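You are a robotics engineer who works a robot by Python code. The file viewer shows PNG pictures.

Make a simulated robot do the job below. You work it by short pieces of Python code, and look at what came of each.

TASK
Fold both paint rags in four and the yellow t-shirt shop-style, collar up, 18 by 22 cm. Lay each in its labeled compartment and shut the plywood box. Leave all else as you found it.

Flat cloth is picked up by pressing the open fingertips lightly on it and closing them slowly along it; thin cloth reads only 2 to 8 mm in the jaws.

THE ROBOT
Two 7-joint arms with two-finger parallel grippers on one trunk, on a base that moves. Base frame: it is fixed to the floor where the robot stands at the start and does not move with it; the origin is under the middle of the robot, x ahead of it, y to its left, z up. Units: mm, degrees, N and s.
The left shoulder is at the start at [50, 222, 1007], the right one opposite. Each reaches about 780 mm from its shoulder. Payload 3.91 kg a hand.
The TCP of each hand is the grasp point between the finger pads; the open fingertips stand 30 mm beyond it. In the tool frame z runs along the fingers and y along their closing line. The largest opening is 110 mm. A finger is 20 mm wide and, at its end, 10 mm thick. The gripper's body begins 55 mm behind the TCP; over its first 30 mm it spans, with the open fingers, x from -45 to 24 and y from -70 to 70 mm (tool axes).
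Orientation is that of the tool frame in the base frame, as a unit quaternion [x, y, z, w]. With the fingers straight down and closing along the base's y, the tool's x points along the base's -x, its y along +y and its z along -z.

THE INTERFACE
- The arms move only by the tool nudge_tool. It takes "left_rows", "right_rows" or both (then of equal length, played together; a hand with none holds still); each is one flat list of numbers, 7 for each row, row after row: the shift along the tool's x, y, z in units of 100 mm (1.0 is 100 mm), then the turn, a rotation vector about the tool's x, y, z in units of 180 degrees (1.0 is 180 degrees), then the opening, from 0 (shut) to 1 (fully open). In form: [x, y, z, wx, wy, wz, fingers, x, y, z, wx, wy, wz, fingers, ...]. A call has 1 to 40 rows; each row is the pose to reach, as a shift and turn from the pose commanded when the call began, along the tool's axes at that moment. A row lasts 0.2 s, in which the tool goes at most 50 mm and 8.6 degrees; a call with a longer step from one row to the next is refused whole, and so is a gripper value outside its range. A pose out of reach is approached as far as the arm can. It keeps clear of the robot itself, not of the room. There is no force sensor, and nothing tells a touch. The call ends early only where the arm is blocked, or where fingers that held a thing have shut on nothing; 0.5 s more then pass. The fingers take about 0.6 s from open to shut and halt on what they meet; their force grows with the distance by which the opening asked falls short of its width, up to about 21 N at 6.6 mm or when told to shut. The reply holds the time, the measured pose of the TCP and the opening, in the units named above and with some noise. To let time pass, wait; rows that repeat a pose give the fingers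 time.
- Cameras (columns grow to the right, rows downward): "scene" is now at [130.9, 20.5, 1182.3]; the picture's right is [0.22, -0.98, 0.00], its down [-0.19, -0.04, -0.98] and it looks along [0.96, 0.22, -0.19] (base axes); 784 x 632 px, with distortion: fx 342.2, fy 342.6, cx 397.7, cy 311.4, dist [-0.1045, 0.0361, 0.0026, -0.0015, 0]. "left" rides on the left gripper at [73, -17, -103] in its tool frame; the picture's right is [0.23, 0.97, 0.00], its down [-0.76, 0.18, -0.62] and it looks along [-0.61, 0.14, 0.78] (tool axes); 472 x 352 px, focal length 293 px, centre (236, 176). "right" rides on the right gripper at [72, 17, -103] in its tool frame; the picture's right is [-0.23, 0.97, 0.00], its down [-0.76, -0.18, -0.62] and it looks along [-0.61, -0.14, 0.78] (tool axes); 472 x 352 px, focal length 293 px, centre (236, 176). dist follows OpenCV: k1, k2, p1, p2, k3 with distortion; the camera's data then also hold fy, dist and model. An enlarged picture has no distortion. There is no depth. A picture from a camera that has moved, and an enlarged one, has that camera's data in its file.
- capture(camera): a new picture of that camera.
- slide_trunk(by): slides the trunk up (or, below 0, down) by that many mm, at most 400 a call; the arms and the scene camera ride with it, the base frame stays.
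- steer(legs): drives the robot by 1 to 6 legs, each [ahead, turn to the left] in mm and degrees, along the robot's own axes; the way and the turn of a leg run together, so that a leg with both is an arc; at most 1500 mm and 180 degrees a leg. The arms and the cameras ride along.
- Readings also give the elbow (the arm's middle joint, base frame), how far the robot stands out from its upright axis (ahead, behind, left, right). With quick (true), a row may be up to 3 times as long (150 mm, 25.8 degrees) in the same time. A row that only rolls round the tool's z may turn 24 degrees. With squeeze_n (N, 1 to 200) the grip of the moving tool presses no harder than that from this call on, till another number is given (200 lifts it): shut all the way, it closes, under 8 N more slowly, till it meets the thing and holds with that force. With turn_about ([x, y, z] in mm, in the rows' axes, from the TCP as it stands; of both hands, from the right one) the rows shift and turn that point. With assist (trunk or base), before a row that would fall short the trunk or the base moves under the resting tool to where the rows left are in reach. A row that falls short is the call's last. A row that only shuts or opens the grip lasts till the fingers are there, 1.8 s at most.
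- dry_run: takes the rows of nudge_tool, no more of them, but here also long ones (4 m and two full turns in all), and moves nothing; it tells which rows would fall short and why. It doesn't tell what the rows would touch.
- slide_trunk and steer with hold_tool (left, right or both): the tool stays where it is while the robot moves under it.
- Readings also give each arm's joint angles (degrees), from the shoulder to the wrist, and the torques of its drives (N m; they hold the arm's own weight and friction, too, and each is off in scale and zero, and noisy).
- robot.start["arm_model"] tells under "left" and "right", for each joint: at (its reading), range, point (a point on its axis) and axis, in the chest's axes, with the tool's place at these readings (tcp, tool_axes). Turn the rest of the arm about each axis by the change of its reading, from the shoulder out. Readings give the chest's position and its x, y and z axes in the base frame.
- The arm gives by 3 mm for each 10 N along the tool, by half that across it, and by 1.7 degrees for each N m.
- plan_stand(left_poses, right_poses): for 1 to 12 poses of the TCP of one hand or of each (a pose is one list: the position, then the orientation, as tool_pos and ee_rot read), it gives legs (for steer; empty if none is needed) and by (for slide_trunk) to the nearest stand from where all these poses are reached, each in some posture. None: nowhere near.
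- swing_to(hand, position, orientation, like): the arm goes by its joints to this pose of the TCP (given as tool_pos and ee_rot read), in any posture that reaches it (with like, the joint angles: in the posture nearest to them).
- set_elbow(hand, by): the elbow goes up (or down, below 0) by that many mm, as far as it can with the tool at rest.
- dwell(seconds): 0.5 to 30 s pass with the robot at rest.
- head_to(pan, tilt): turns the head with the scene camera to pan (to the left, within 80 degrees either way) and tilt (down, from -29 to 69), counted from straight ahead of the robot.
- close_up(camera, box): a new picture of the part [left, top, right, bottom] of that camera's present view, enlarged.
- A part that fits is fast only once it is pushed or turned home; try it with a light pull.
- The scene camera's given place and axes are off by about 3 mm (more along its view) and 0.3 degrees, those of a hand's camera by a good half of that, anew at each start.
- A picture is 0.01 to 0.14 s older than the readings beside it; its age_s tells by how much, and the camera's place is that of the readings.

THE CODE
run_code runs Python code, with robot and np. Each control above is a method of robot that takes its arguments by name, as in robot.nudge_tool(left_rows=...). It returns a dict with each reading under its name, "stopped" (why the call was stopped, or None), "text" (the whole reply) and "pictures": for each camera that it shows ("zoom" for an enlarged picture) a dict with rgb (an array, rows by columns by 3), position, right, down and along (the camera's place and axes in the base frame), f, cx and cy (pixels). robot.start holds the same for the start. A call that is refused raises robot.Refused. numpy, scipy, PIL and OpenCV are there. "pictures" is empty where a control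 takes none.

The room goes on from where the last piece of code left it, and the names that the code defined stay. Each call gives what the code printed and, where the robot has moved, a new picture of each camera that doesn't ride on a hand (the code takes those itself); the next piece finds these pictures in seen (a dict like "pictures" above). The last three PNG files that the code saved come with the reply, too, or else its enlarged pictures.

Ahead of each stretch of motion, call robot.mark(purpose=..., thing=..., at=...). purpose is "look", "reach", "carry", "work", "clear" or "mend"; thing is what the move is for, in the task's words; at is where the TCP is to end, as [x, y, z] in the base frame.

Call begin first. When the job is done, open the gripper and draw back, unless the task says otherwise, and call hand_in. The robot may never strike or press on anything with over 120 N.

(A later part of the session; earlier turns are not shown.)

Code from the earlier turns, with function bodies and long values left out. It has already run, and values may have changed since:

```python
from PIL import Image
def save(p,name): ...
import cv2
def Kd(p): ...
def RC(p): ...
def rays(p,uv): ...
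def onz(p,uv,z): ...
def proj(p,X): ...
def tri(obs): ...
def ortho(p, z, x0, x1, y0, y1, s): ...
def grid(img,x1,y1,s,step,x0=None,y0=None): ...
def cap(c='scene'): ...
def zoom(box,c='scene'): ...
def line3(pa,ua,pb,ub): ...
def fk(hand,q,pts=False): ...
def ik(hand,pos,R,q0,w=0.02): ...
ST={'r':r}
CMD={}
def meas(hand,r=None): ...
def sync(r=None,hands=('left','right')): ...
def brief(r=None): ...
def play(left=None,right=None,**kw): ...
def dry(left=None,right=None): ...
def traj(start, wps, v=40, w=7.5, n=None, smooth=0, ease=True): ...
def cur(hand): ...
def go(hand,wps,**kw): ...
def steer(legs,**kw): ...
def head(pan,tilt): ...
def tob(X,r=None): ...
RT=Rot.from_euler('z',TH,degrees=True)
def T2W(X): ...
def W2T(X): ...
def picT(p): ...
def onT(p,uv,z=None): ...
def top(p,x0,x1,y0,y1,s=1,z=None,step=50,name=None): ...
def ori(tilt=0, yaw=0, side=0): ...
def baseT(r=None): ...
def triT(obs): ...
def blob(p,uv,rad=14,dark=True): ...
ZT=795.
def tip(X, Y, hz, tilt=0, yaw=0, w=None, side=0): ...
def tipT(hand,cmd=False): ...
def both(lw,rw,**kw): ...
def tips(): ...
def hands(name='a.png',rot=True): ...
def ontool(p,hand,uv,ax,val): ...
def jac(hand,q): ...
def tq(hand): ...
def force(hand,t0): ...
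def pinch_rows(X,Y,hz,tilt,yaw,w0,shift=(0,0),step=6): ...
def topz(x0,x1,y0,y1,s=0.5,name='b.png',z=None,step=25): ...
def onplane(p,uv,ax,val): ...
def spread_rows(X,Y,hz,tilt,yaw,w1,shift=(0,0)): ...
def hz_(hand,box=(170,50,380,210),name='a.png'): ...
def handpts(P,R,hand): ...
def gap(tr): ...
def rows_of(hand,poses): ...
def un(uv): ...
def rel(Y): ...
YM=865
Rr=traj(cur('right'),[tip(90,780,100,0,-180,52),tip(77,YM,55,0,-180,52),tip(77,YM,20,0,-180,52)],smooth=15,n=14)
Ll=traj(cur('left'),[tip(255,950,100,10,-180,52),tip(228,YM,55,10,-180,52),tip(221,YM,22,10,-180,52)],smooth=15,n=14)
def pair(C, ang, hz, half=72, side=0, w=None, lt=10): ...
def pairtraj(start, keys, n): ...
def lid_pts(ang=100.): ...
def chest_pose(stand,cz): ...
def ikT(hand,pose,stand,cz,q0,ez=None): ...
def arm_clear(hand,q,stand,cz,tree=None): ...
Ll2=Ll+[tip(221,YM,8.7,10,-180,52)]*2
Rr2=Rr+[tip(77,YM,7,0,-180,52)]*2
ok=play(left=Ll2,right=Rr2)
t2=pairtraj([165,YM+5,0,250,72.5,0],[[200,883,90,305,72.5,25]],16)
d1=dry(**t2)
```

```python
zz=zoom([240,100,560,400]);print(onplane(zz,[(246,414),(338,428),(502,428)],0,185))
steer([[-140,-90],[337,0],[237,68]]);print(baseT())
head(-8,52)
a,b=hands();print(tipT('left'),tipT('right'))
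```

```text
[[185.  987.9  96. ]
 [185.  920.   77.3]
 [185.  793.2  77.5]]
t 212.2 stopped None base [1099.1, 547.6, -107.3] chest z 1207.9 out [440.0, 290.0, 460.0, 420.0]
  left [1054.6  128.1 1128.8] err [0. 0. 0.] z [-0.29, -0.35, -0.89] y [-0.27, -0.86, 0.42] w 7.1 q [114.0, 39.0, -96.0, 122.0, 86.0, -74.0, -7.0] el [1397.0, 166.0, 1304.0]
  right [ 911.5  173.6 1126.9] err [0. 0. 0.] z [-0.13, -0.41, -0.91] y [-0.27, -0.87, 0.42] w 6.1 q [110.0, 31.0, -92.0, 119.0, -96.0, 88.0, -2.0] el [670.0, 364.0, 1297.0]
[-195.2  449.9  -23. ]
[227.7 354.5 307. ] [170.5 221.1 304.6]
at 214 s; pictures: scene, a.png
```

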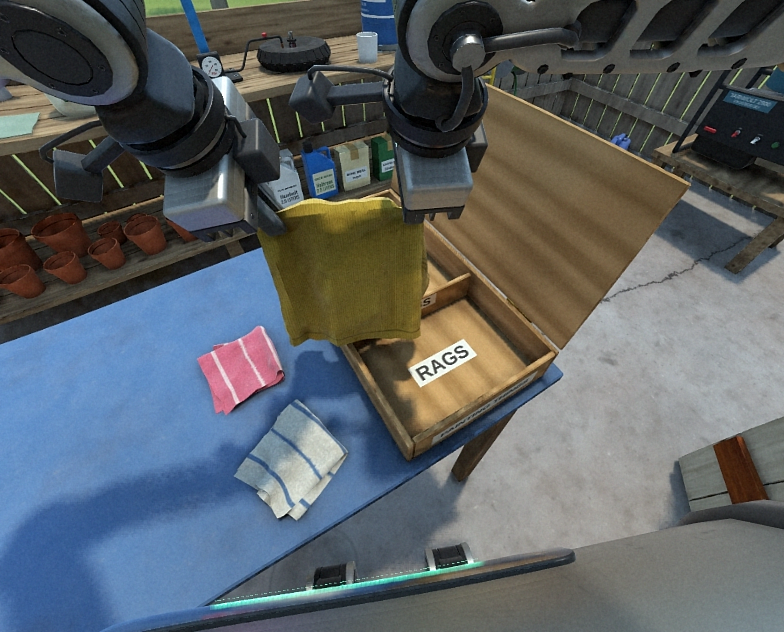

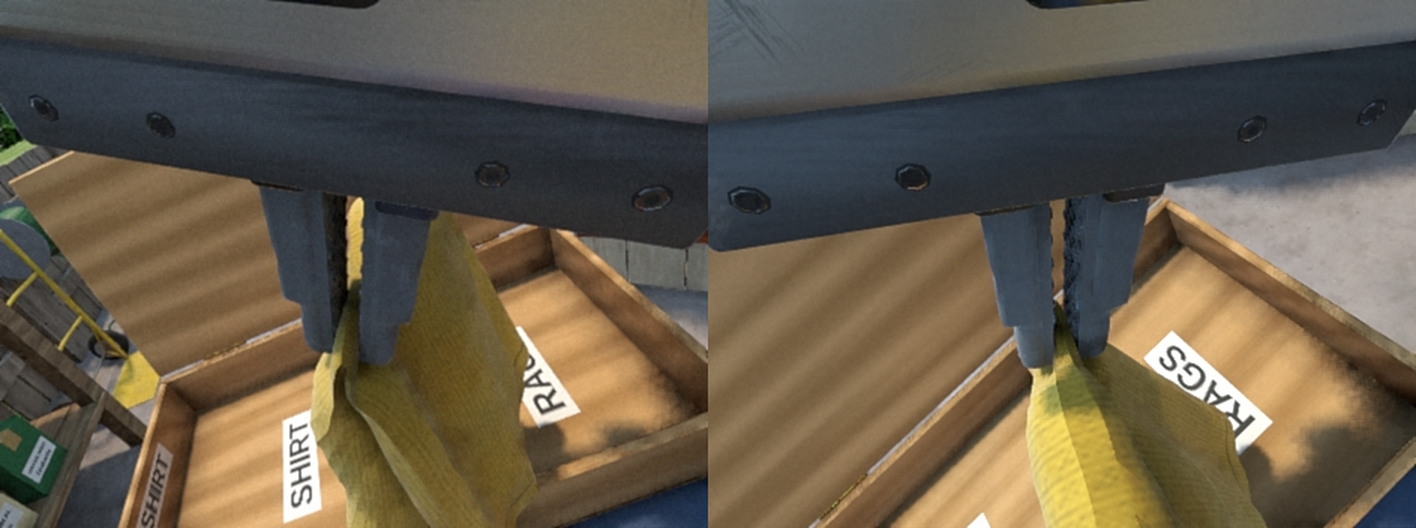

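```python
V5=cap()
def overlay(p,segs,name,scale=1):
    im=np.ascontiguousarray(np.asarray(p['rgb']).astype(np.uint8)).copy()
    if scale!=1: im=cv2.resize(im,None,fx=scale,fy=scale,interpolation=cv2.INTER_CUBIC)
    for s_ in segs:
        s_=np.array(s_,float);pts=np.concatenate([np.linspace(a_,b_,12) for a_,b_ in zip(s_,s_[1:])])
        uv=(proj(picT(p),pts)+0.5)*scale-0.5;cv2.polylines(im,[uv.round().astype(np.int32)],False,(0,255,0),1)
    Image.fromarray(im).save(name)
BOX=[[[14,313,870],[540,313,870],[540,33,870],[14,33,870],[14,313,870]],[[22,304,803],[224,304,803],[224,41,803],[22,41,803],[22,304,803]],
     [[232,304,803],[531,304,803],[531,41,803],[232,41,803],[232,304,803]],[[228,304,861],[228,41,861]],[[14,33,872],[14,-15,1149],[541,-15,1149],[541,33,872]]]
overlay(V5,BOX,'a.png',1.5)
b0=baseT();cz=ST['r']['chest position'][2]
st0=[199,288,67,305,72.5,25]
l_,r_=pair(st0[:2],st0[2],st0[3],st0[4],st0[5]);print(np.linalg.norm(l_[0]-CMD['left'][0]),np.linalg.norm(r_[0]-CMD['right'][0]))
t3=pairtraj(st0,[[330,200,85,312,72.5,40],[478,182,90,298,72.5,50],[476,182,90,228,72.5,50]],18)
t4=pairtraj([476,182,90,228,72.5,50],[[445,182,90,196,72.5,46],[295,182,90,32,72.5,15]],16)
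print(dry(**t3));print(dry(left=t3['left']+t4['left'],right=t3['right']+t4['right']))
q_=np.array(ST['r']['right_joint angles'])
for ps in (t3['right']+t4['right'])[::3]+[t4['right'][-1]]:
    q_,e=ikT('right',ps,b0,cz,q_);print(W2T(ps[0]).round(),round(e),q_.round(),*arm_clear('right',q_,b0,cz))
```

```text
0.5626025094388785 0.781225087161627
every row is in reach
every row is in reach
[ 169.  219. 1127.] 0 [109.  31. -92. 117. -98.  87.  -5.] [106.  86. 113. 190.] [ -57.    3. 1294.]
[ 231.  178. 1129.] 0 [ 107.   34.  -94.  108. -105.   77.  -22.] [ 97.  77.  98. 156.] [ -65.   -8. 1281.]
[ 293.  138. 1130.] 0 [ 103.   34.  -95.   96. -108.   65.  -39.] [ 83.  63.  78. 114.] [ -63.  -11. 1265.]
[ 359.  122. 1124.] 0 [  99.   28.  -94.   79. -108.   56.  -50.] [58. 38. 61. 92.] [ -34.    9. 1250.]
[ 426.  113. 1116.] 0 [  95.   17.  -92.   57. -105.   47.  -65.] [49. 29. 56. 77.] [   4.   49. 1231.]
[ 454.  110. 1074.] 0 [  89.   11.  -91.   45. -103.   40.  -73.] [50. 30. 57. 64.] [  22.   75. 1203.]
[ 447.  110. 1036.] 0 [  86.   12.  -93.   47. -105.   37.  -70.] [39. 19. 46. 58.] [  18.   70. 1187.]
[412. 110. 999.] 0 [  85.   18.  -95.   57. -108.   41.  -65.] [16. -4. 23. 53.] [   3.   48. 1180.]
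[379. 110. 962.] 0 [  83.   20.  -97.   61. -106.   45.  -64.] [  7. -13.  14.  49.] [  -7.   38. 1173.]
[346. 110. 925.] 0 [  82.   22.  -99.   64. -104.   49.  -64.] [  1. -19.   7.  44.] [ -13.   32. 1163.]
[313. 110. 887.] 0 [  79.   23. -101.   65. -102.   53.  -65.] [  0. -20.   4.  39.] [ -18.   29. 1152.]
[287. 110. 856.] 0 [  77.   23. -102.   65. -100.   56.  -66.] [  1. -19.   3.  35.] [ -20.   30. 1141.]
[287. 110. 856.] 0 [  77.   23. -102.   65. -100.   56.  -66.] [  1. -19.   3.  35.] [ -20.   30. 1141.]
at 214 s; pictures: scene, a.png
```

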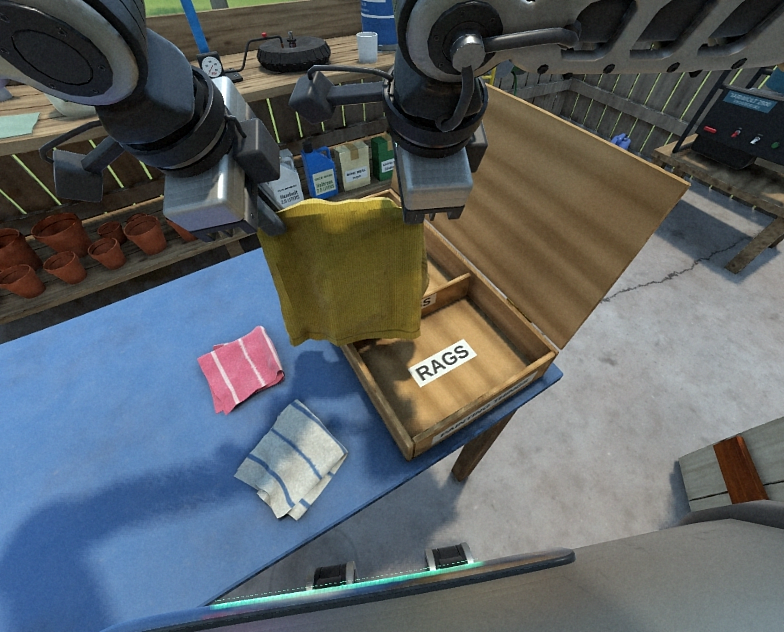

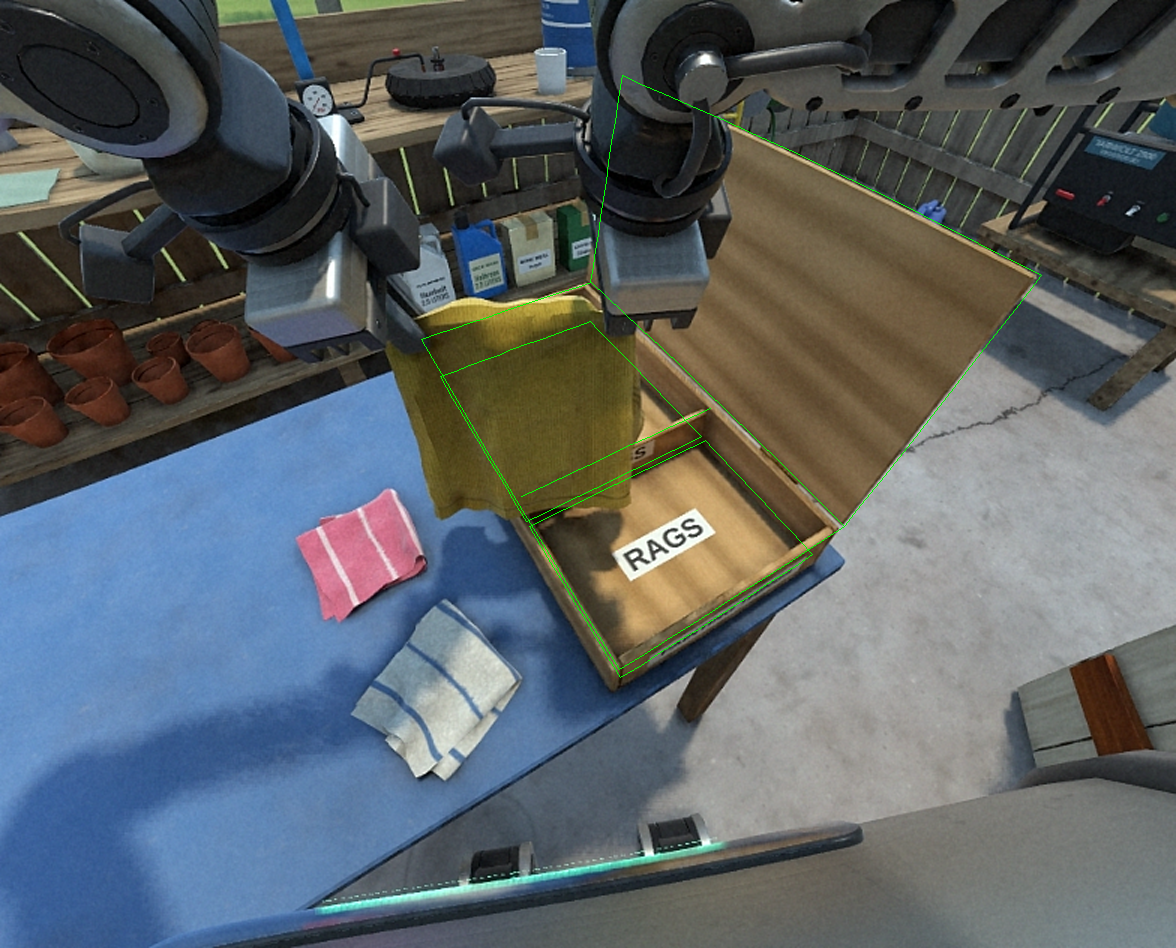

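```python
r=robot.set_elbow(hand='right',by=110);ST['r']=r;brief()
def rclear():
    r=ST['r'];return arm_clear('right',np.array(r['right_joint angles']),baseT(),r['chest position'][2])
def predict(hand,poses,step=3,tree=None):
    r=ST['r'];q_=np.array(r[hand+'_joint angles']);b0=baseT();cz=r['chest position'][2]
    for ps in poses[::step]+[poses[-1]]:
        q_,e=ikT(hand,ps,b0,cz,q_);print(W2T(ps[0]).round(),round(e),q_.round(),*arm_clear(hand,q_,b0,cz,tree))
predict('right',t3['right']+t4['right'],4)
d1=dry(**t3);print(d1)
if d1.startswith('every'):
    play(left=t3['left'][:14],right=t3['right'][:14]);brief();print(rclear());a,b=hands()
```

```text
t 215.1 stopped None base [1099.0, 547.4, -107.2] chest z 1207.2 out [440.0, 290.0, 460.0, 390.0]
  left [1054.6  127.7 1128.6] err [ 0.  -0.4 -0.2] z [-0.29, -0.35, -0.89] y [-0.27, -0.86, 0.42] w 7.1 q [114.0, 39.0, -96.0, 122.0, 86.0, -74.0, -7.0] el [1397.0, 166.0, 1303.0]
  right [ 911.3  173.  1126.8] err [-0.2 -0.6 -0.1] z [-0.13, -0.41, -0.91] y [-0.27, -0.87, 0.42] w 6.1 q [138.0, 24.0, -121.0, 119.0, -81.0, 62.0, -2.0] el [718.0, 406.0, 1407.0]
[ 169.  219. 1127.] 0 [ 137.   23. -122.  117.  -82.   61.   -5.] [218. 208. 212. 190.] [ -91.   54. 1404.]
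[ 251.  164. 1129.] 0 [ 130.   27. -125.  104.  -91.   51.  -24.] [189. 173. 170. 144.] [ -82.   32. 1374.]
[ 337.  125. 1126.] 0 [ 120.   25. -124.   85.  -91.   40.  -43.] [146. 126. 132.  96.] [ -51.   30. 1336.]
[ 426.  113. 1116.] 0 [ 106.   14. -117.   57.  -84.   35.  -63.] [ 98.  78. 104.  77.] [   4.   63. 1281.]
[ 453.  110. 1051.] 0 [  96.    9. -115.   45.  -83.   29.  -71.] [71. 51. 75. 60.] [  26.   83. 1229.]
[ 424.  109. 1012.] 0 [  96.   13. -120.   54.  -87.   28.  -63.] [59. 39. 61. 55.] [  15.   66. 1230.]
[379. 110. 962.] 0 [  96.   16. -123.   61.  -87.   32.  -61.] [47. 27. 48. 49.] [   7.   52. 1226.]
[335. 110. 912.] 0 [  94.   17. -125.   65.  -84.   38.  -63.] [34. 14. 35. 42.] [   2.   46. 1214.]
[292. 109. 861.] 0 [  90.   18. -126.   65.  -81.   43.  -65.] [21.  1. 25. 35.] [   1.   45. 1194.]
[287. 110. 856.] 0 [  89.   18. -126.   65.  -81.   43.  -65.] [19. -1. 24. 35.] [   1.   45. 1191.]
every row is in reach
t 219.2 stopped None base [1099.0, 547.4, -107.2] chest z 1207.2 out [750.0, 290.0, 340.0, 340.0]
  left [ 975.2 -110.5 1111.4] err [ 0.4 -0.7  0. ] z [-0.11, -0.76, -0.64] y [0.06, -0.65, 0.76] w 6.8 q [104.0, 13.0, -107.0, 71.0, 58.0, -64.0, -2.0] el [1260.0, 142.0, 1271.0]
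  right [ 826.  -124.1 1109.4] err [ 0.8 -0.5 -0.6] z [0.07, -0.76, -0.65] y [0.06, -0.65, 0.76] w 6.1 q [103.0, 12.0, -114.0, 51.0, -83.0, 35.0, -69.0] el [746.0, 299.0, 1264.0]
(array([88., 68., 95., 70.]), array([  14.,   72., 1264.]))
at 220 s; pictures: scene, a.png
```

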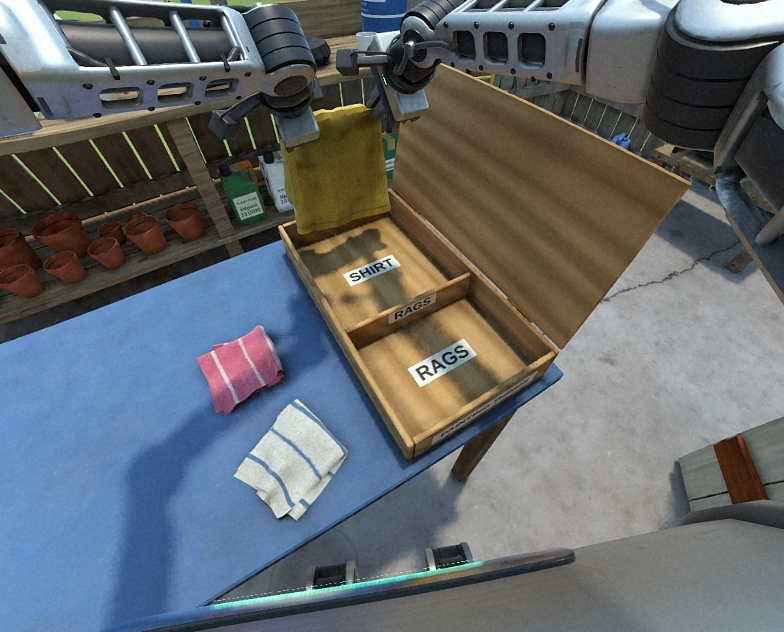

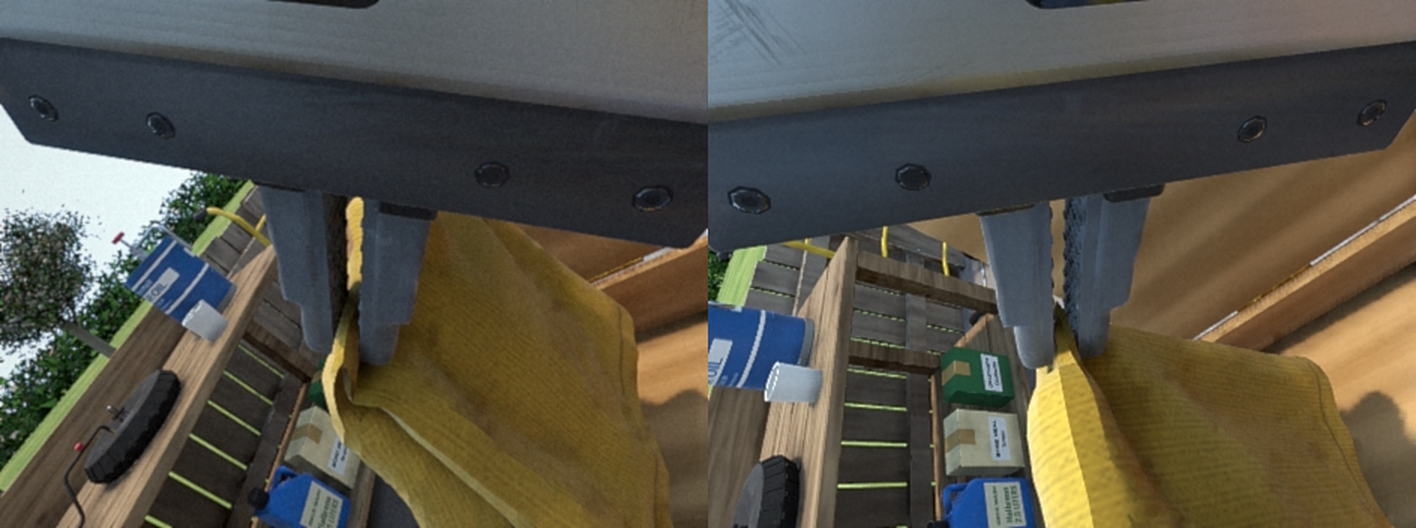

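```python
tips()
zz=zoom([260,80,440,260]);save(zz,'b.png')
def unh(u,v,hand): return (472-(u-(708 if hand=='right' else 0))/1.5,352-v/1.5)
print(triT([(cap(),(389,211)),(b,unh(1322,370,'right')),(a,unh(632,315,'left'))]))
for X in (450,470,490): print(onplane(cap(),[(389,211),(345,224),(300,234)],0,X))
```

```text
t 219.2 l [469.6 255.8 297.1] d [ 0.6  0.2 -0. ] w 6.8 | r [468.8 111.3 294.8] d [ 0.6  0.6 -0.6] w 6.1
(array([443. , 102.7, 890.8]), [3.0, 7.6, 5.9])
[[450.   97.4  86.2]
 [450.  200.5  92.6]
 [450.  294.2 106.8]]
[[470.   86.3  70. ]
 [470.  193.2  76.6]
 [470.  290.3  91.3]]
[[490.   75.1  53.7]
 [490.  185.9  60.5]
 [490.  286.5  75.8]]
at 221 s; pictures: b.png
```

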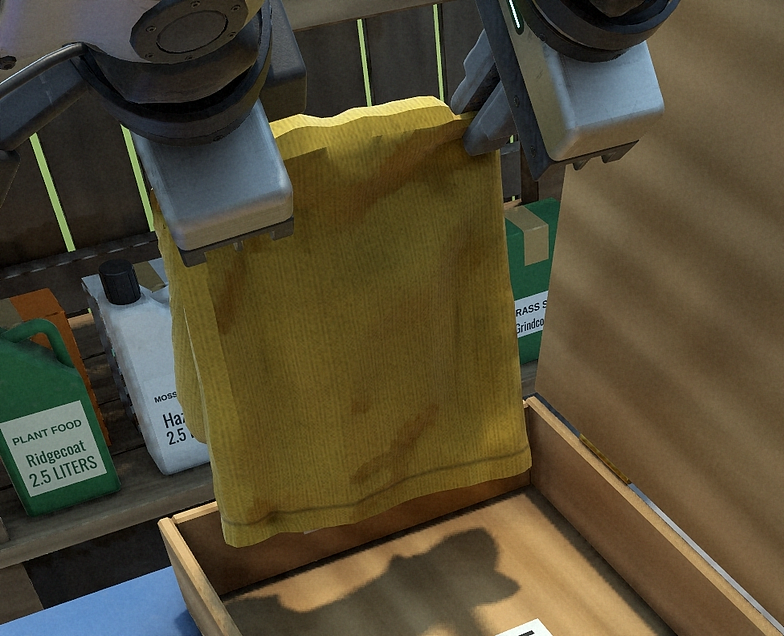

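```python
r=robot.set_elbow(hand='right',by=40);ST['r']=r;brief()
sd=np.degrees(np.arcsin(RT.inv().apply(CMD['right'][1].apply([0,0,1]))[0]));pl,pr=tipT('left',True),tipT('right',True)
st0=[(pl[0]+pr[0])/2,(pl[1]+pr[1])/2,90,pr[2],72.5,sd];print(st0)
t4=pairtraj(st0,[[476,175,90,250,72.5,54],[500,175,90,224,72.5,60]],7)
t5=pairtraj([500,175,90,224,72.5,60],[[494,175,90,208,72.5,58],[462,175,90,186,72.5,52],[400,176,90,130,72.5,40]],10)
t6=pairtraj([400,176,90,130,72.5,40],[[292,178,90,32,72.5,15]],10)
al={h_:t4[h_]+t5[h_]+t6[h_] for h_ in t4};d1=dry(**al);print(d1);predict('right',al['right'],4)
if d1.startswith('every'):
    play(**t4);tips();print(rclear());a,b=hands();save(zoom([260,100,460,300]),'b.png')
```

```text
t 221.9 stopped None base [1099.0, 547.4, -107.2] chest z 1207.5 out [750.0, 290.0, 340.0, 310.0]
  left [ 975.3 -110.2 1111.3] err [ 0.5 -0.4 -0.1] z [-0.11, -0.76, -0.64] y [0.06, -0.65, 0.76] w 6.8 q [104.0, 13.0, -107.0, 71.0, 58.0, -64.0, -2.0] el [1260.0, 142.0, 1271.0]
  right [ 826.5 -124.  1109.7] err [ 1.3 -0.4 -0.3] z [0.07, -0.76, -0.65] y [0.06, -0.65, 0.76] w 6.1 q [111.0, 6.0, -137.0, 51.0, -55.0, 25.0, -76.0] el [773.0, 297.0, 1300.0]
[np.float64(468.57683396370226), np.float64(183.13401803747223), 90, np.float64(295.4163935423935), 72.5, np.float64(49.368980765644935)]
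every row is in reach
[ 447.  109. 1103.] 0 [ 109.    6. -136.   49.  -55.   24.  -78.] [127. 107.  98.  69.] [  21.   98. 1292.]
[ 462.  103. 1050.] 0 [ 102.    4. -141.   46.  -57.   10.  -75.] [102.  82.  70.  52.] [  32.  102. 1254.]
[ 462.  103. 1017.] 0 [  98.    3. -142.   43.  -57.    8.  -75.] [92. 72. 64. 46.] [  37.  106. 1232.]
[417. 103. 981.] 0 [ 102.    7. -145.   56.  -68.   11.  -62.] [92. 72. 62. 42.] [  27.   90. 1252.]
[381. 103. 948.] 0 [ 102.    9. -145.   62.  -71.   15.  -60.] [86. 66. 60. 39.] [  20.   79. 1254.]
[342. 104. 912.] 0 [ 101.   11. -143.   65.  -68.   23.  -64.] [74. 54. 55. 36.] [  16.   70. 1246.]
[299. 105. 871.] 0 [  98.   12. -143.   66.  -64.   31.  -69.] [59. 39. 49. 33.] [  15.   65. 1230.]
[284. 106. 856.] 0 [  96.   12. -143.   66.  -63.   34.  -70.] [54. 34. 47. 31.] [  16.   65. 1223.]
t 224.2 l [499.7 247.6 225.5] d [-0.3  0.1 -0.2] w 6.8 | r [499.9 102.5 223.9] d [-0.1  0.  -0.1] w 6.1
(array([75., 55., 64., 47.]), array([  32.,   94., 1219.]))
at 225 s; pictures: scene, a.png, b.png
```

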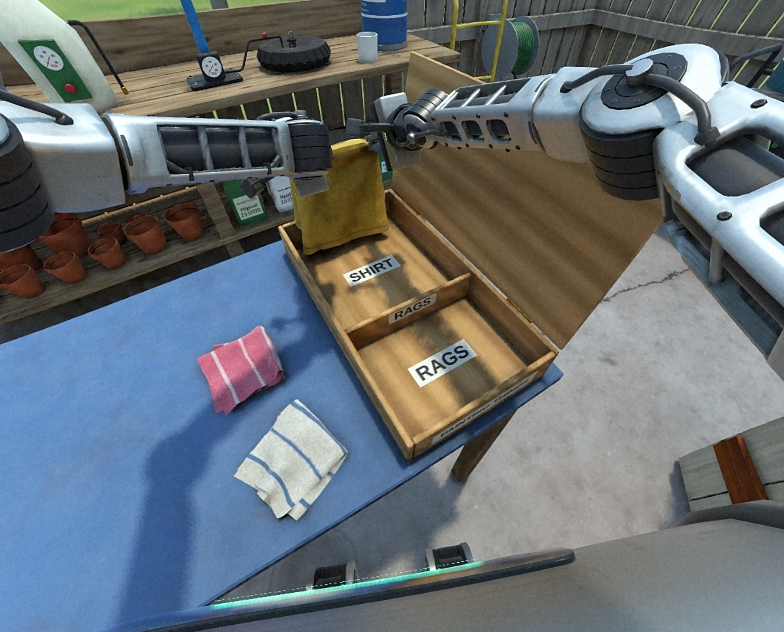

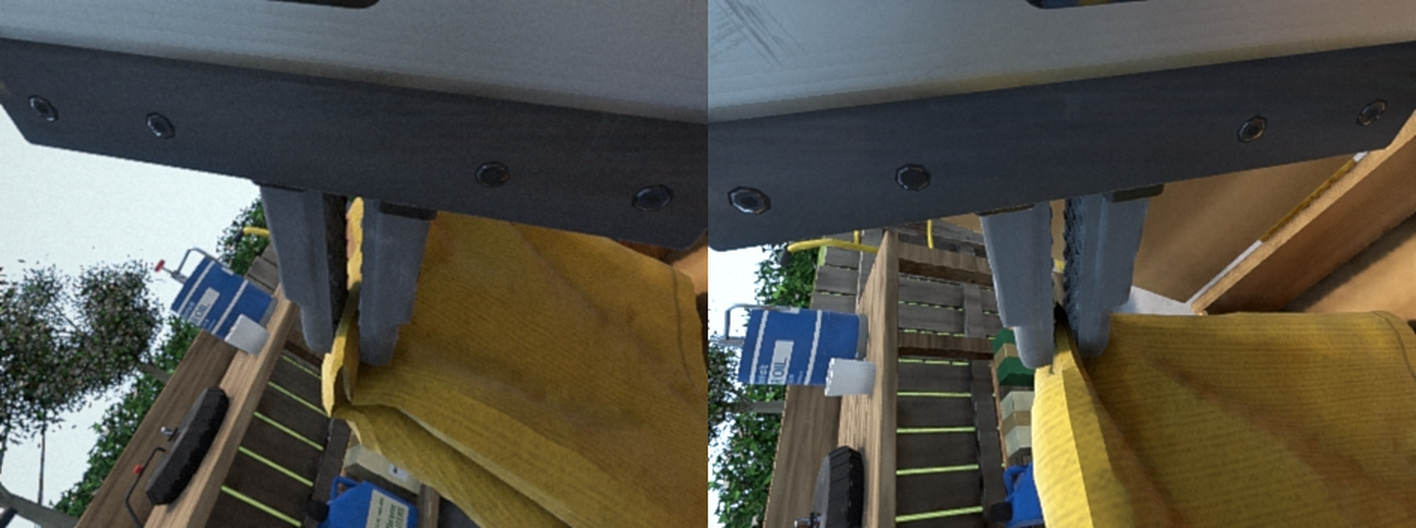

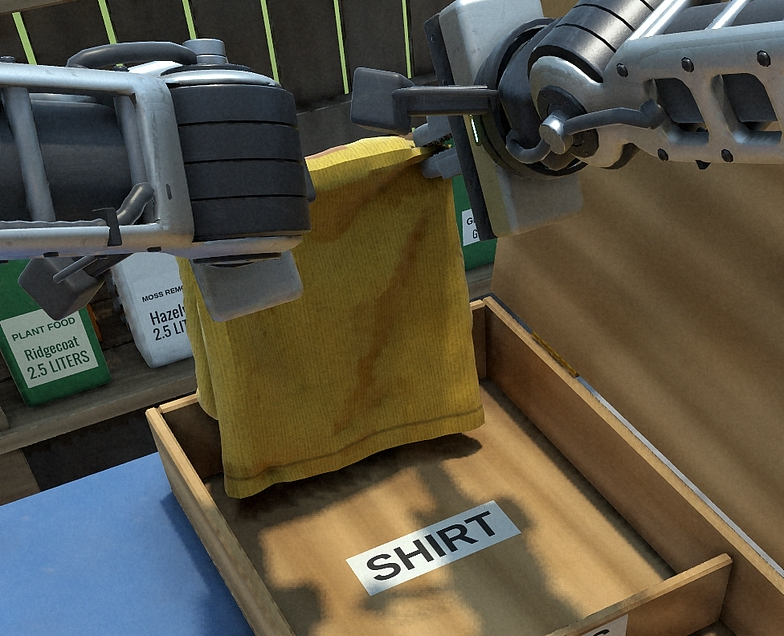

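```python
robot.mark(purpose='carry',thing='yellow t-shirt into the SHIRT compartment',at=list(tip(292,250,34,10,-90,None,15)[0]))
play(**t5);brief();print(rclear());predict('right',t6['right'],4);a,b=hands();save(zoom([260,130,480,340]),'b.png')
```

```text
t 227.3 stopped None base [1099.0, 547.4, -107.2] chest z 1208.6 out [690.0, 290.0, 330.0, 370.0]
  left [961.1 -45.3 949.8] err [ 0.  -0.   0.5] z [-0.11, -0.64, -0.76] y [0.07, -0.76, 0.64] w 6.8 q [89.0, 10.0, -112.0, 75.0, 50.0, -62.0, 12.0] el [1245.0, 138.0, 1196.0]
  right [812.2 -60.  948.4] err [ 0.6 -0.1  0.4] z [0.06, -0.64, -0.77] y [0.08, -0.76, 0.64] w 6.1 q [95.0, 17.0, -125.0, 64.0, -95.0, 26.0, -54.0] el [719.0, 308.0, 1221.0]
(array([40., 20., 37., 37.]), array([   2.,   46., 1221.]))
[375. 104. 943.] 0 [  94.   17. -125.   63.  -93.   27.  -56.] [38. 18. 37. 39.] [   3.   47. 1218.]
[332. 105. 902.] 0 [  92.   19. -125.   66.  -87.   35.  -61.] [28.  8. 28. 35.] [  -1.   41. 1209.]
[289. 105. 860.] 0 [  89.   19. -126.   66.  -82.   42.  -65.] [18. -2. 21. 31.] [  -2.   41. 1193.]
[284. 106. 856.] 0 [  89.   19. -126.   66.  -82.   43.  -66.] [17. -3. 21. 31.] [  -2.   41. 1191.]
at 227 s; pictures: scene, a.png, b.png
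```

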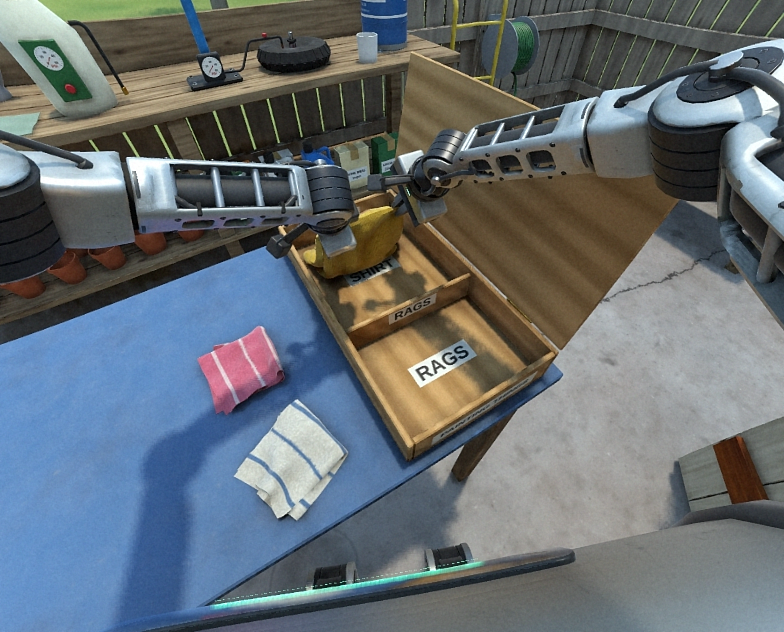

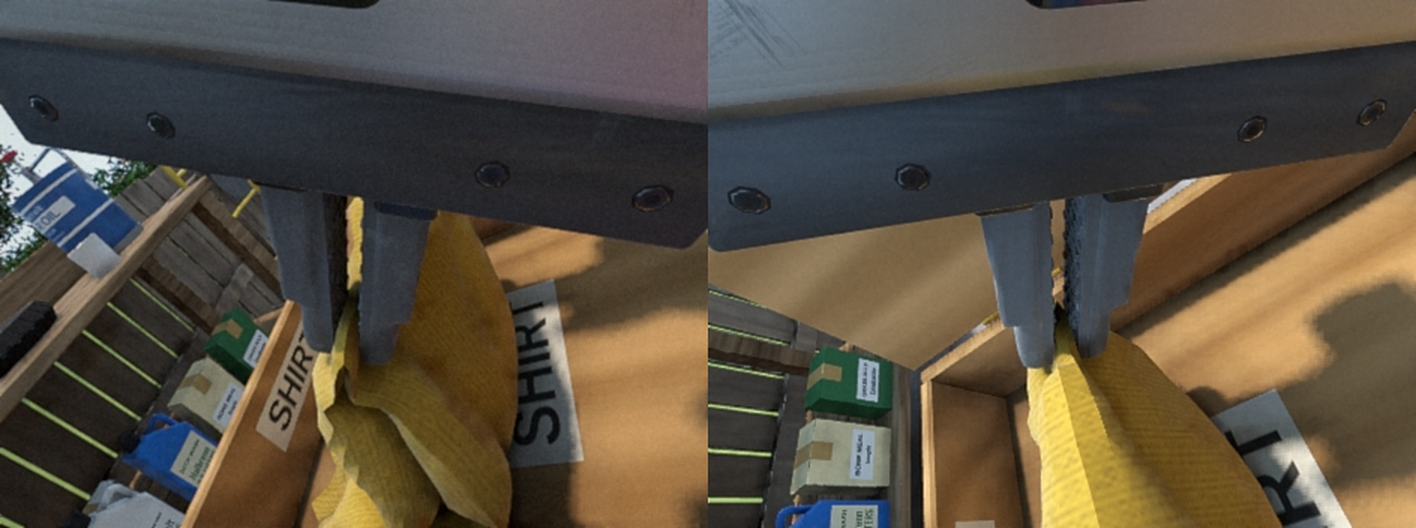

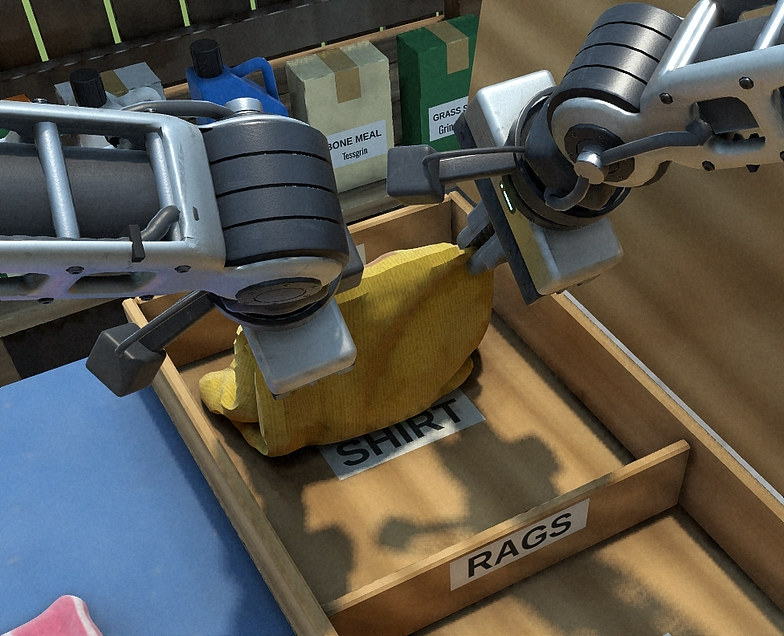

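```python
c0=dict(CMD)
r=robot.steer(legs=[[-50,0]],hold_tool='both');sync(r);brief();print(baseT(),rclear());tips()
t6=pairtraj([400,176,90,130,72.5,40],[[292,178,90,34,72.5,15]],11)
predict('right',t6['right'],3);print(dry(**t6))
```

```text
t 229.1 stopped None base [1114.4, 594.2, -107.3] chest z 1208.3 out [740.0, 290.0, 300.0, 320.0]
  left [960.7 -45.7 949.4] err [0. 0. 0.] z [-0.11, -0.64, -0.76] y [0.07, -0.76, 0.64] w 6.8 q [87.0, 4.0, -111.0, 57.0, 56.0, -56.0, 1.0] el [1229.0, 194.0, 1185.0]
  right [812.1 -60.3 947.8] err [0. 0. 0.] z [0.06, -0.64, -0.77] y [0.08, -0.76, 0.64] w 6.1 q [85.0, 9.0, -113.0, 37.0, -78.0, 32.0, -83.0] el [774.0, 337.0, 1177.0]
[-240.1  469.7  -23. ] (array([72., 52., 58., 37.]), array([ -20.,  104., 1177.]))
t 229.1 l [400.3 248.1 131.7] d [0. 0. 0.] w 6.8 | r [400.4 103.9 129.8] d [0. 0. 0.] w 6.1
[376. 104. 944.] 0 [  85.    9. -113.   37.  -78.   34.  -84.] [74. 54. 60. 39.] [ -20.  106. 1175.]
[346. 104. 917.] 0 [  85.   11. -115.   41.  -78.   39.  -82.] [67. 47. 58. 37.] [ -24.   97. 1175.]
[317. 105. 889.] 0 [  84.   11. -116.   43.  -77.   44.  -81.] [64. 44. 56. 34.] [ -27.   93. 1170.]
[288. 105. 862.] 0 [  82.   11. -117.   43.  -75.   49.  -82.] [63. 43. 53. 32.] [ -28.   94. 1160.]
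[284. 106. 858.] 0 [  82.   11. -118.   43.  -75.   50.  -82.] [63. 43. 53. 32.] [ -29.   95. 1159.]
every row is in reach
at 229 s; pictures: scene
```

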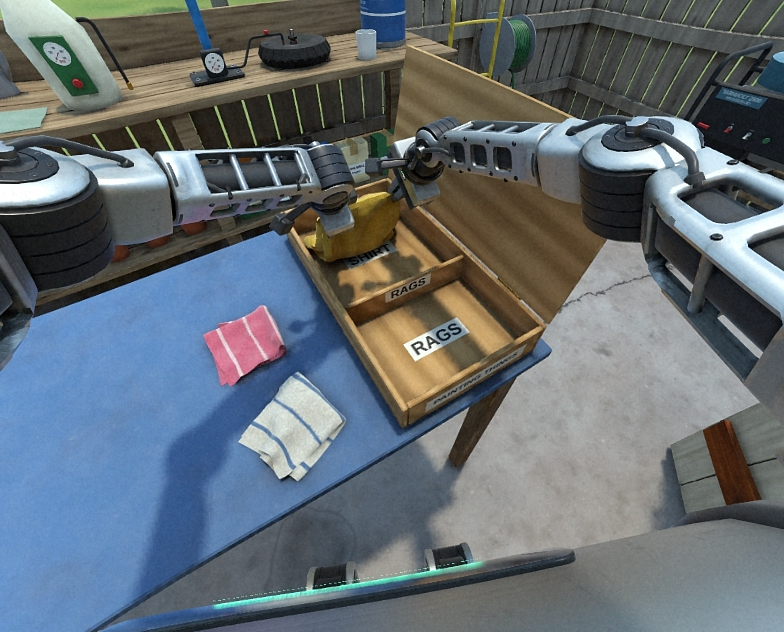

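```python
play(**t6);brief();tips();print(rclear());a,b=hands();save(zoom([270,150,490,360]),'b.png')
```

```text
t 232.0 stopped None base [1114.5, 594.3, -107.3] chest z 1208.5 out [670.0, 290.0, 300.0, 340.0]
  left [953.6  51.1 859.5] err [0.1 0.  0.3] z [-0.15, -0.27, -0.95] y [0.1, -0.96, 0.26] w 6.8 q [78.0, 5.0, -105.0, 59.0, 73.0, -58.0, -6.0] el [1235.0, 200.0, 1140.0]
  right [804.4  36.8 858.1] err [0.4 0.5 0.1] z [0.02, -0.26, -0.97] y [0.1, -0.96, 0.26] w 5.4 q [82.0, 12.0, -118.0, 44.0, -77.0, 50.0, -81.0] el [758.9, 346.0, 1160.0]
t 232.0 l [291.9 250.6  35.9] d [-0.1  0.1  0.2] w 6.8 | r [291.6 105.8  34.1] d [-0.4  0.3  0.1] w 5.4
(array([60., 40., 51., 28.]), array([ -32.,   89., 1160.]))
at 233 s; pictures: scene, a.png, b.png
```

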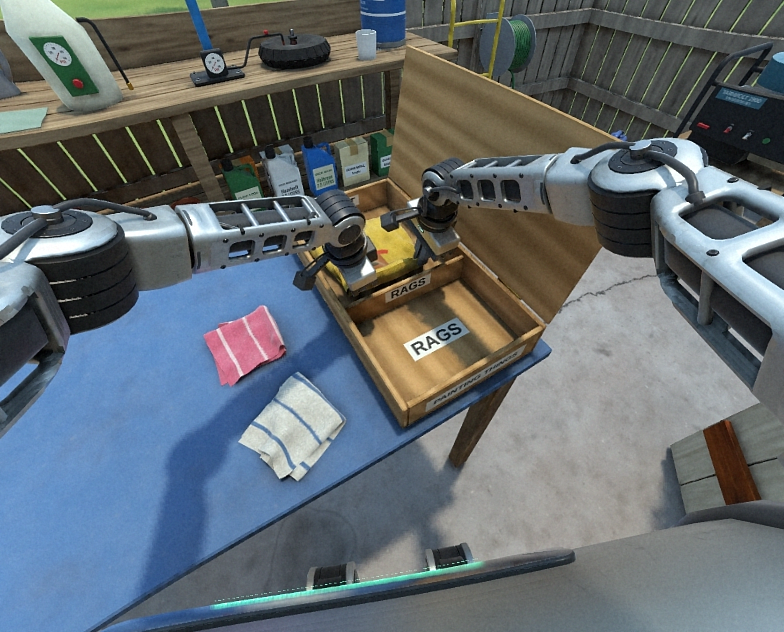

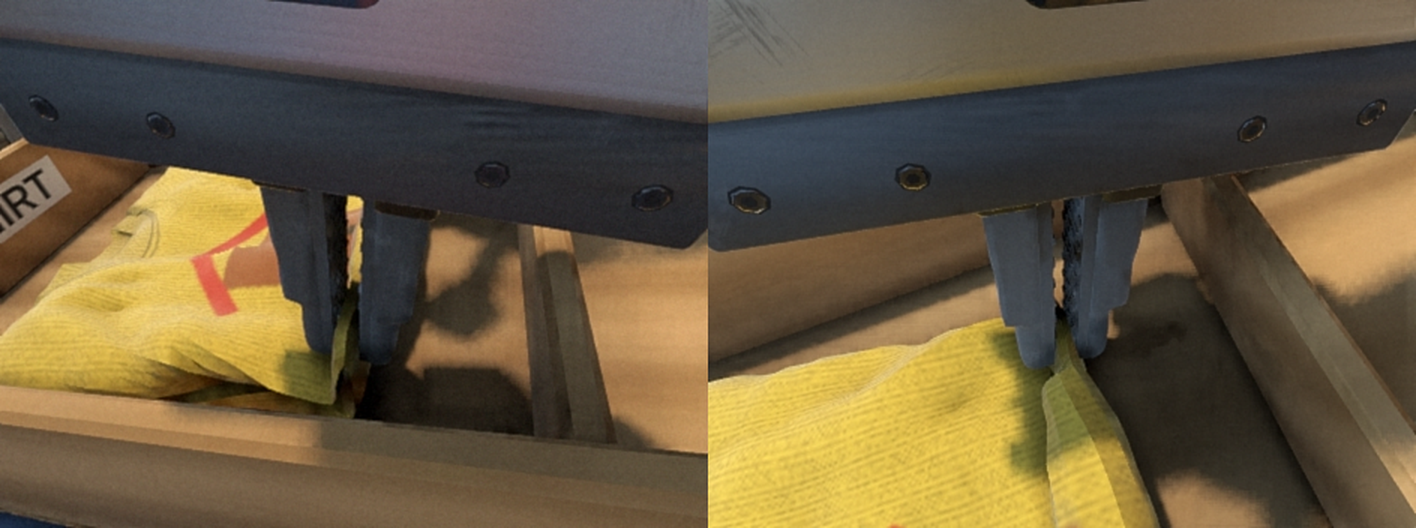

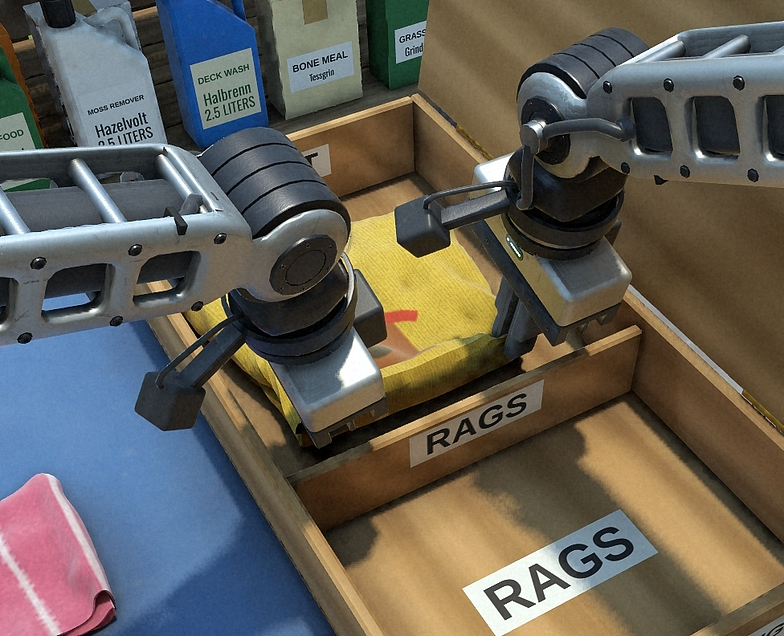

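```python
robot.mark(purpose='clear',thing='yellow t-shirt',at=list(tip(200,420,200,0,-90)[0]))
Ll=[];Rr=[]
for X,hz,w_ in((290,30,15),(285,29,24),(282,30,28),(281,36,28)):
    l_,r_=pair((X,178),90,hz,72.5,14,w_);Ll.append(l_);Rr.append(r_)
l1,r1=pair((278,180),90,115,74,14,30)
t2l=traj(Ll[-1],[l1,tip(200,480,190,0,-90,40,10)],smooth=15,n=13)
t2r=traj(Rr[-1],[r1,tip(90,290,200,0,-90,40,10)],smooth=15,n=13)
tr=dict(left=Ll+t2l,right=Rr+t2r);d1=dry(**tr);print(d1,gap(tr));predict('right',tr['right'],2)
```

```text
every row is in reach [26. 26. 26. 26. 26. 28. 28. 28. 31. 35. 39. 40. 42. 47. 48. 52. 54.]
[283. 106. 854.] 0 [  81.   11. -117.   41.  -75.   51.  -83.] [66. 46. 53. 31.] [ -28.   98. 1154.]
[275. 106. 854.] 0 [  82.   13. -118.   46.  -77.   50.  -81.] [59. 39. 52. 31.] [ -33.   88. 1160.]
[273. 106. 875.] 0 [  85.   15. -118.   50.  -77.   51.  -78.] [55. 35. 51. 35.] [ -36.   79. 1176.]
[268. 109. 932.] 0 [  93.   18. -118.   59.  -77.   55.  -74.] [63. 43. 51. 48.] [ -45.   63. 1214.]
[234. 143. 956.] 0 [ 100.   22. -120.   76.  -80.   56.  -62.] [83. 63. 64. 85.] [ -61.   48. 1247.]
[193. 183. 975.] 0 [ 105.   24. -121.   90.  -84.   56.  -50.] [105.  85.  87. 128.] [ -73.   42. 1273.]
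[153. 222. 993.] 0 [ 110.   24. -121.  102.  -85.   58.  -39.] [127. 107. 114. 170.] [ -80.   43. 1295.]
[ 113.  262. 1012.] 0 [ 114.   23. -119.  112.  -85.   60.  -28.] [147. 127. 142. 213.] [ -81.   52. 1316.]
[  85.  290. 1025.] 0 [ 117.   21. -117.  118.  -84.   61.  -21.] [162. 142. 162. 243.] [ -80.   62. 1330.]
[  85.  290. 1025.] 0 [ 117.   21. -117.  118.  -84.   61.  -21.] [162. 142. 162. 243.] [ -80.   62. 1330.]
at 234 s; pictures: scene
```

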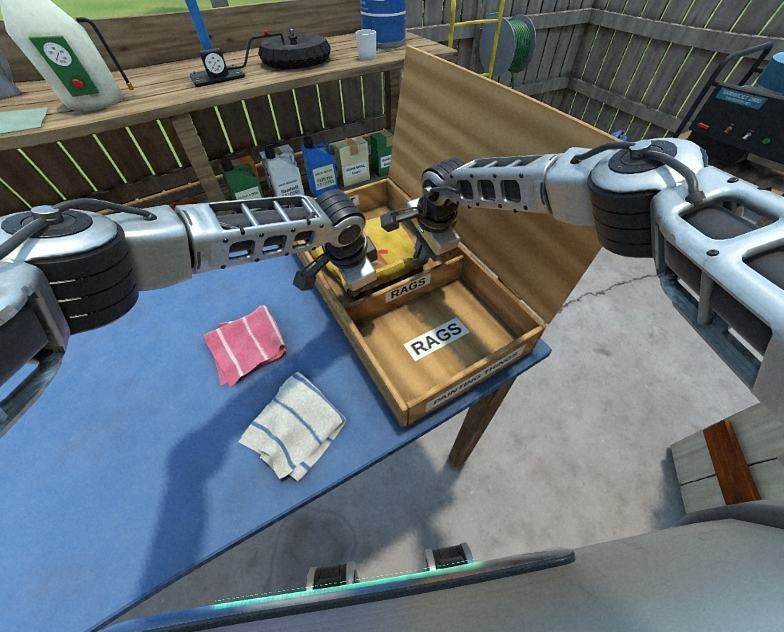

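```python
t2l=traj(Ll[-1],[l1,tip(150,500,190,5,-50,40,0)],smooth=15,n=13)
t2r=traj(Rr[-1],[r1,tip(265,135,215,0,-100,40,10)],smooth=15,n=13)
tr=dict(left=Ll+t2l,right=Rr+t2r);d1=dry(**tr);print(d1,gap(tr));predict('right',tr['right'],6)
if d1.startswith('every'):
    play(**tr);brief();print(rclear())
    zz=topz(200,560,20,330,s=0.45,z=ZT+25);save(zz,'a.png');hands('c.png')
```

```text
every row is in reach [ 26.  26.  26.  26.  27.  24.  30.  48.  72.  97. 122. 146. 170. 193. 215. 236. 244.]
[283. 106. 854.] 0 [  81.   11. -117.   41.  -75.   51.  -83.] [66. 46. 53. 31.] [ -28.   98. 1154.]
[272. 106. 899.] 0 [  89.   16. -118.   54.  -77.   53.  -77.] [56. 36. 49. 39.] [ -39.   72. 1192.]
[265. 121. 989.] 0 [ 100.   18. -117.   62.  -74.   63.  -67.] [86. 66. 77. 70.] [ -47.   65. 1249.]
[ 260.  136. 1040.] 0 [ 105.   17. -116.   63.  -72.   69.  -61.] [112.  92. 108.  90.] [ -48.   72. 1278.]
t 238.5 stopped None base [1114.5, 594.3, -107.3] chest z 1209.1 out [640.0, 290.0, 520.0, 370.0]
  left [1185.   210.7 1015. ] err [-0.1 -0.2  0.1] z [-0.06, -0.07, -1.0] y [0.72, -0.7, 0.0] w 38.4 q [96.0, 56.0, -97.0, 131.0, 87.0, -82.0, 48.0] el [1485.0, 235.0, 1224.0]
  right [ 832.3   64.  1039.5] err [ 0.5  0.4 -0. ] z [-0.01, -0.17, -0.98] y [-0.07, -0.98, 0.18] w 40.8 q [106.0, 18.0, -116.0, 65.0, -72.0, 69.0, -61.0] el [737.0, 364.0, 1279.0]
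(array([112.,  92., 106.,  87.]), array([ -51.,   69., 1279.]))
at 239 s; pictures: scene, b.png, a.png, c.png
```

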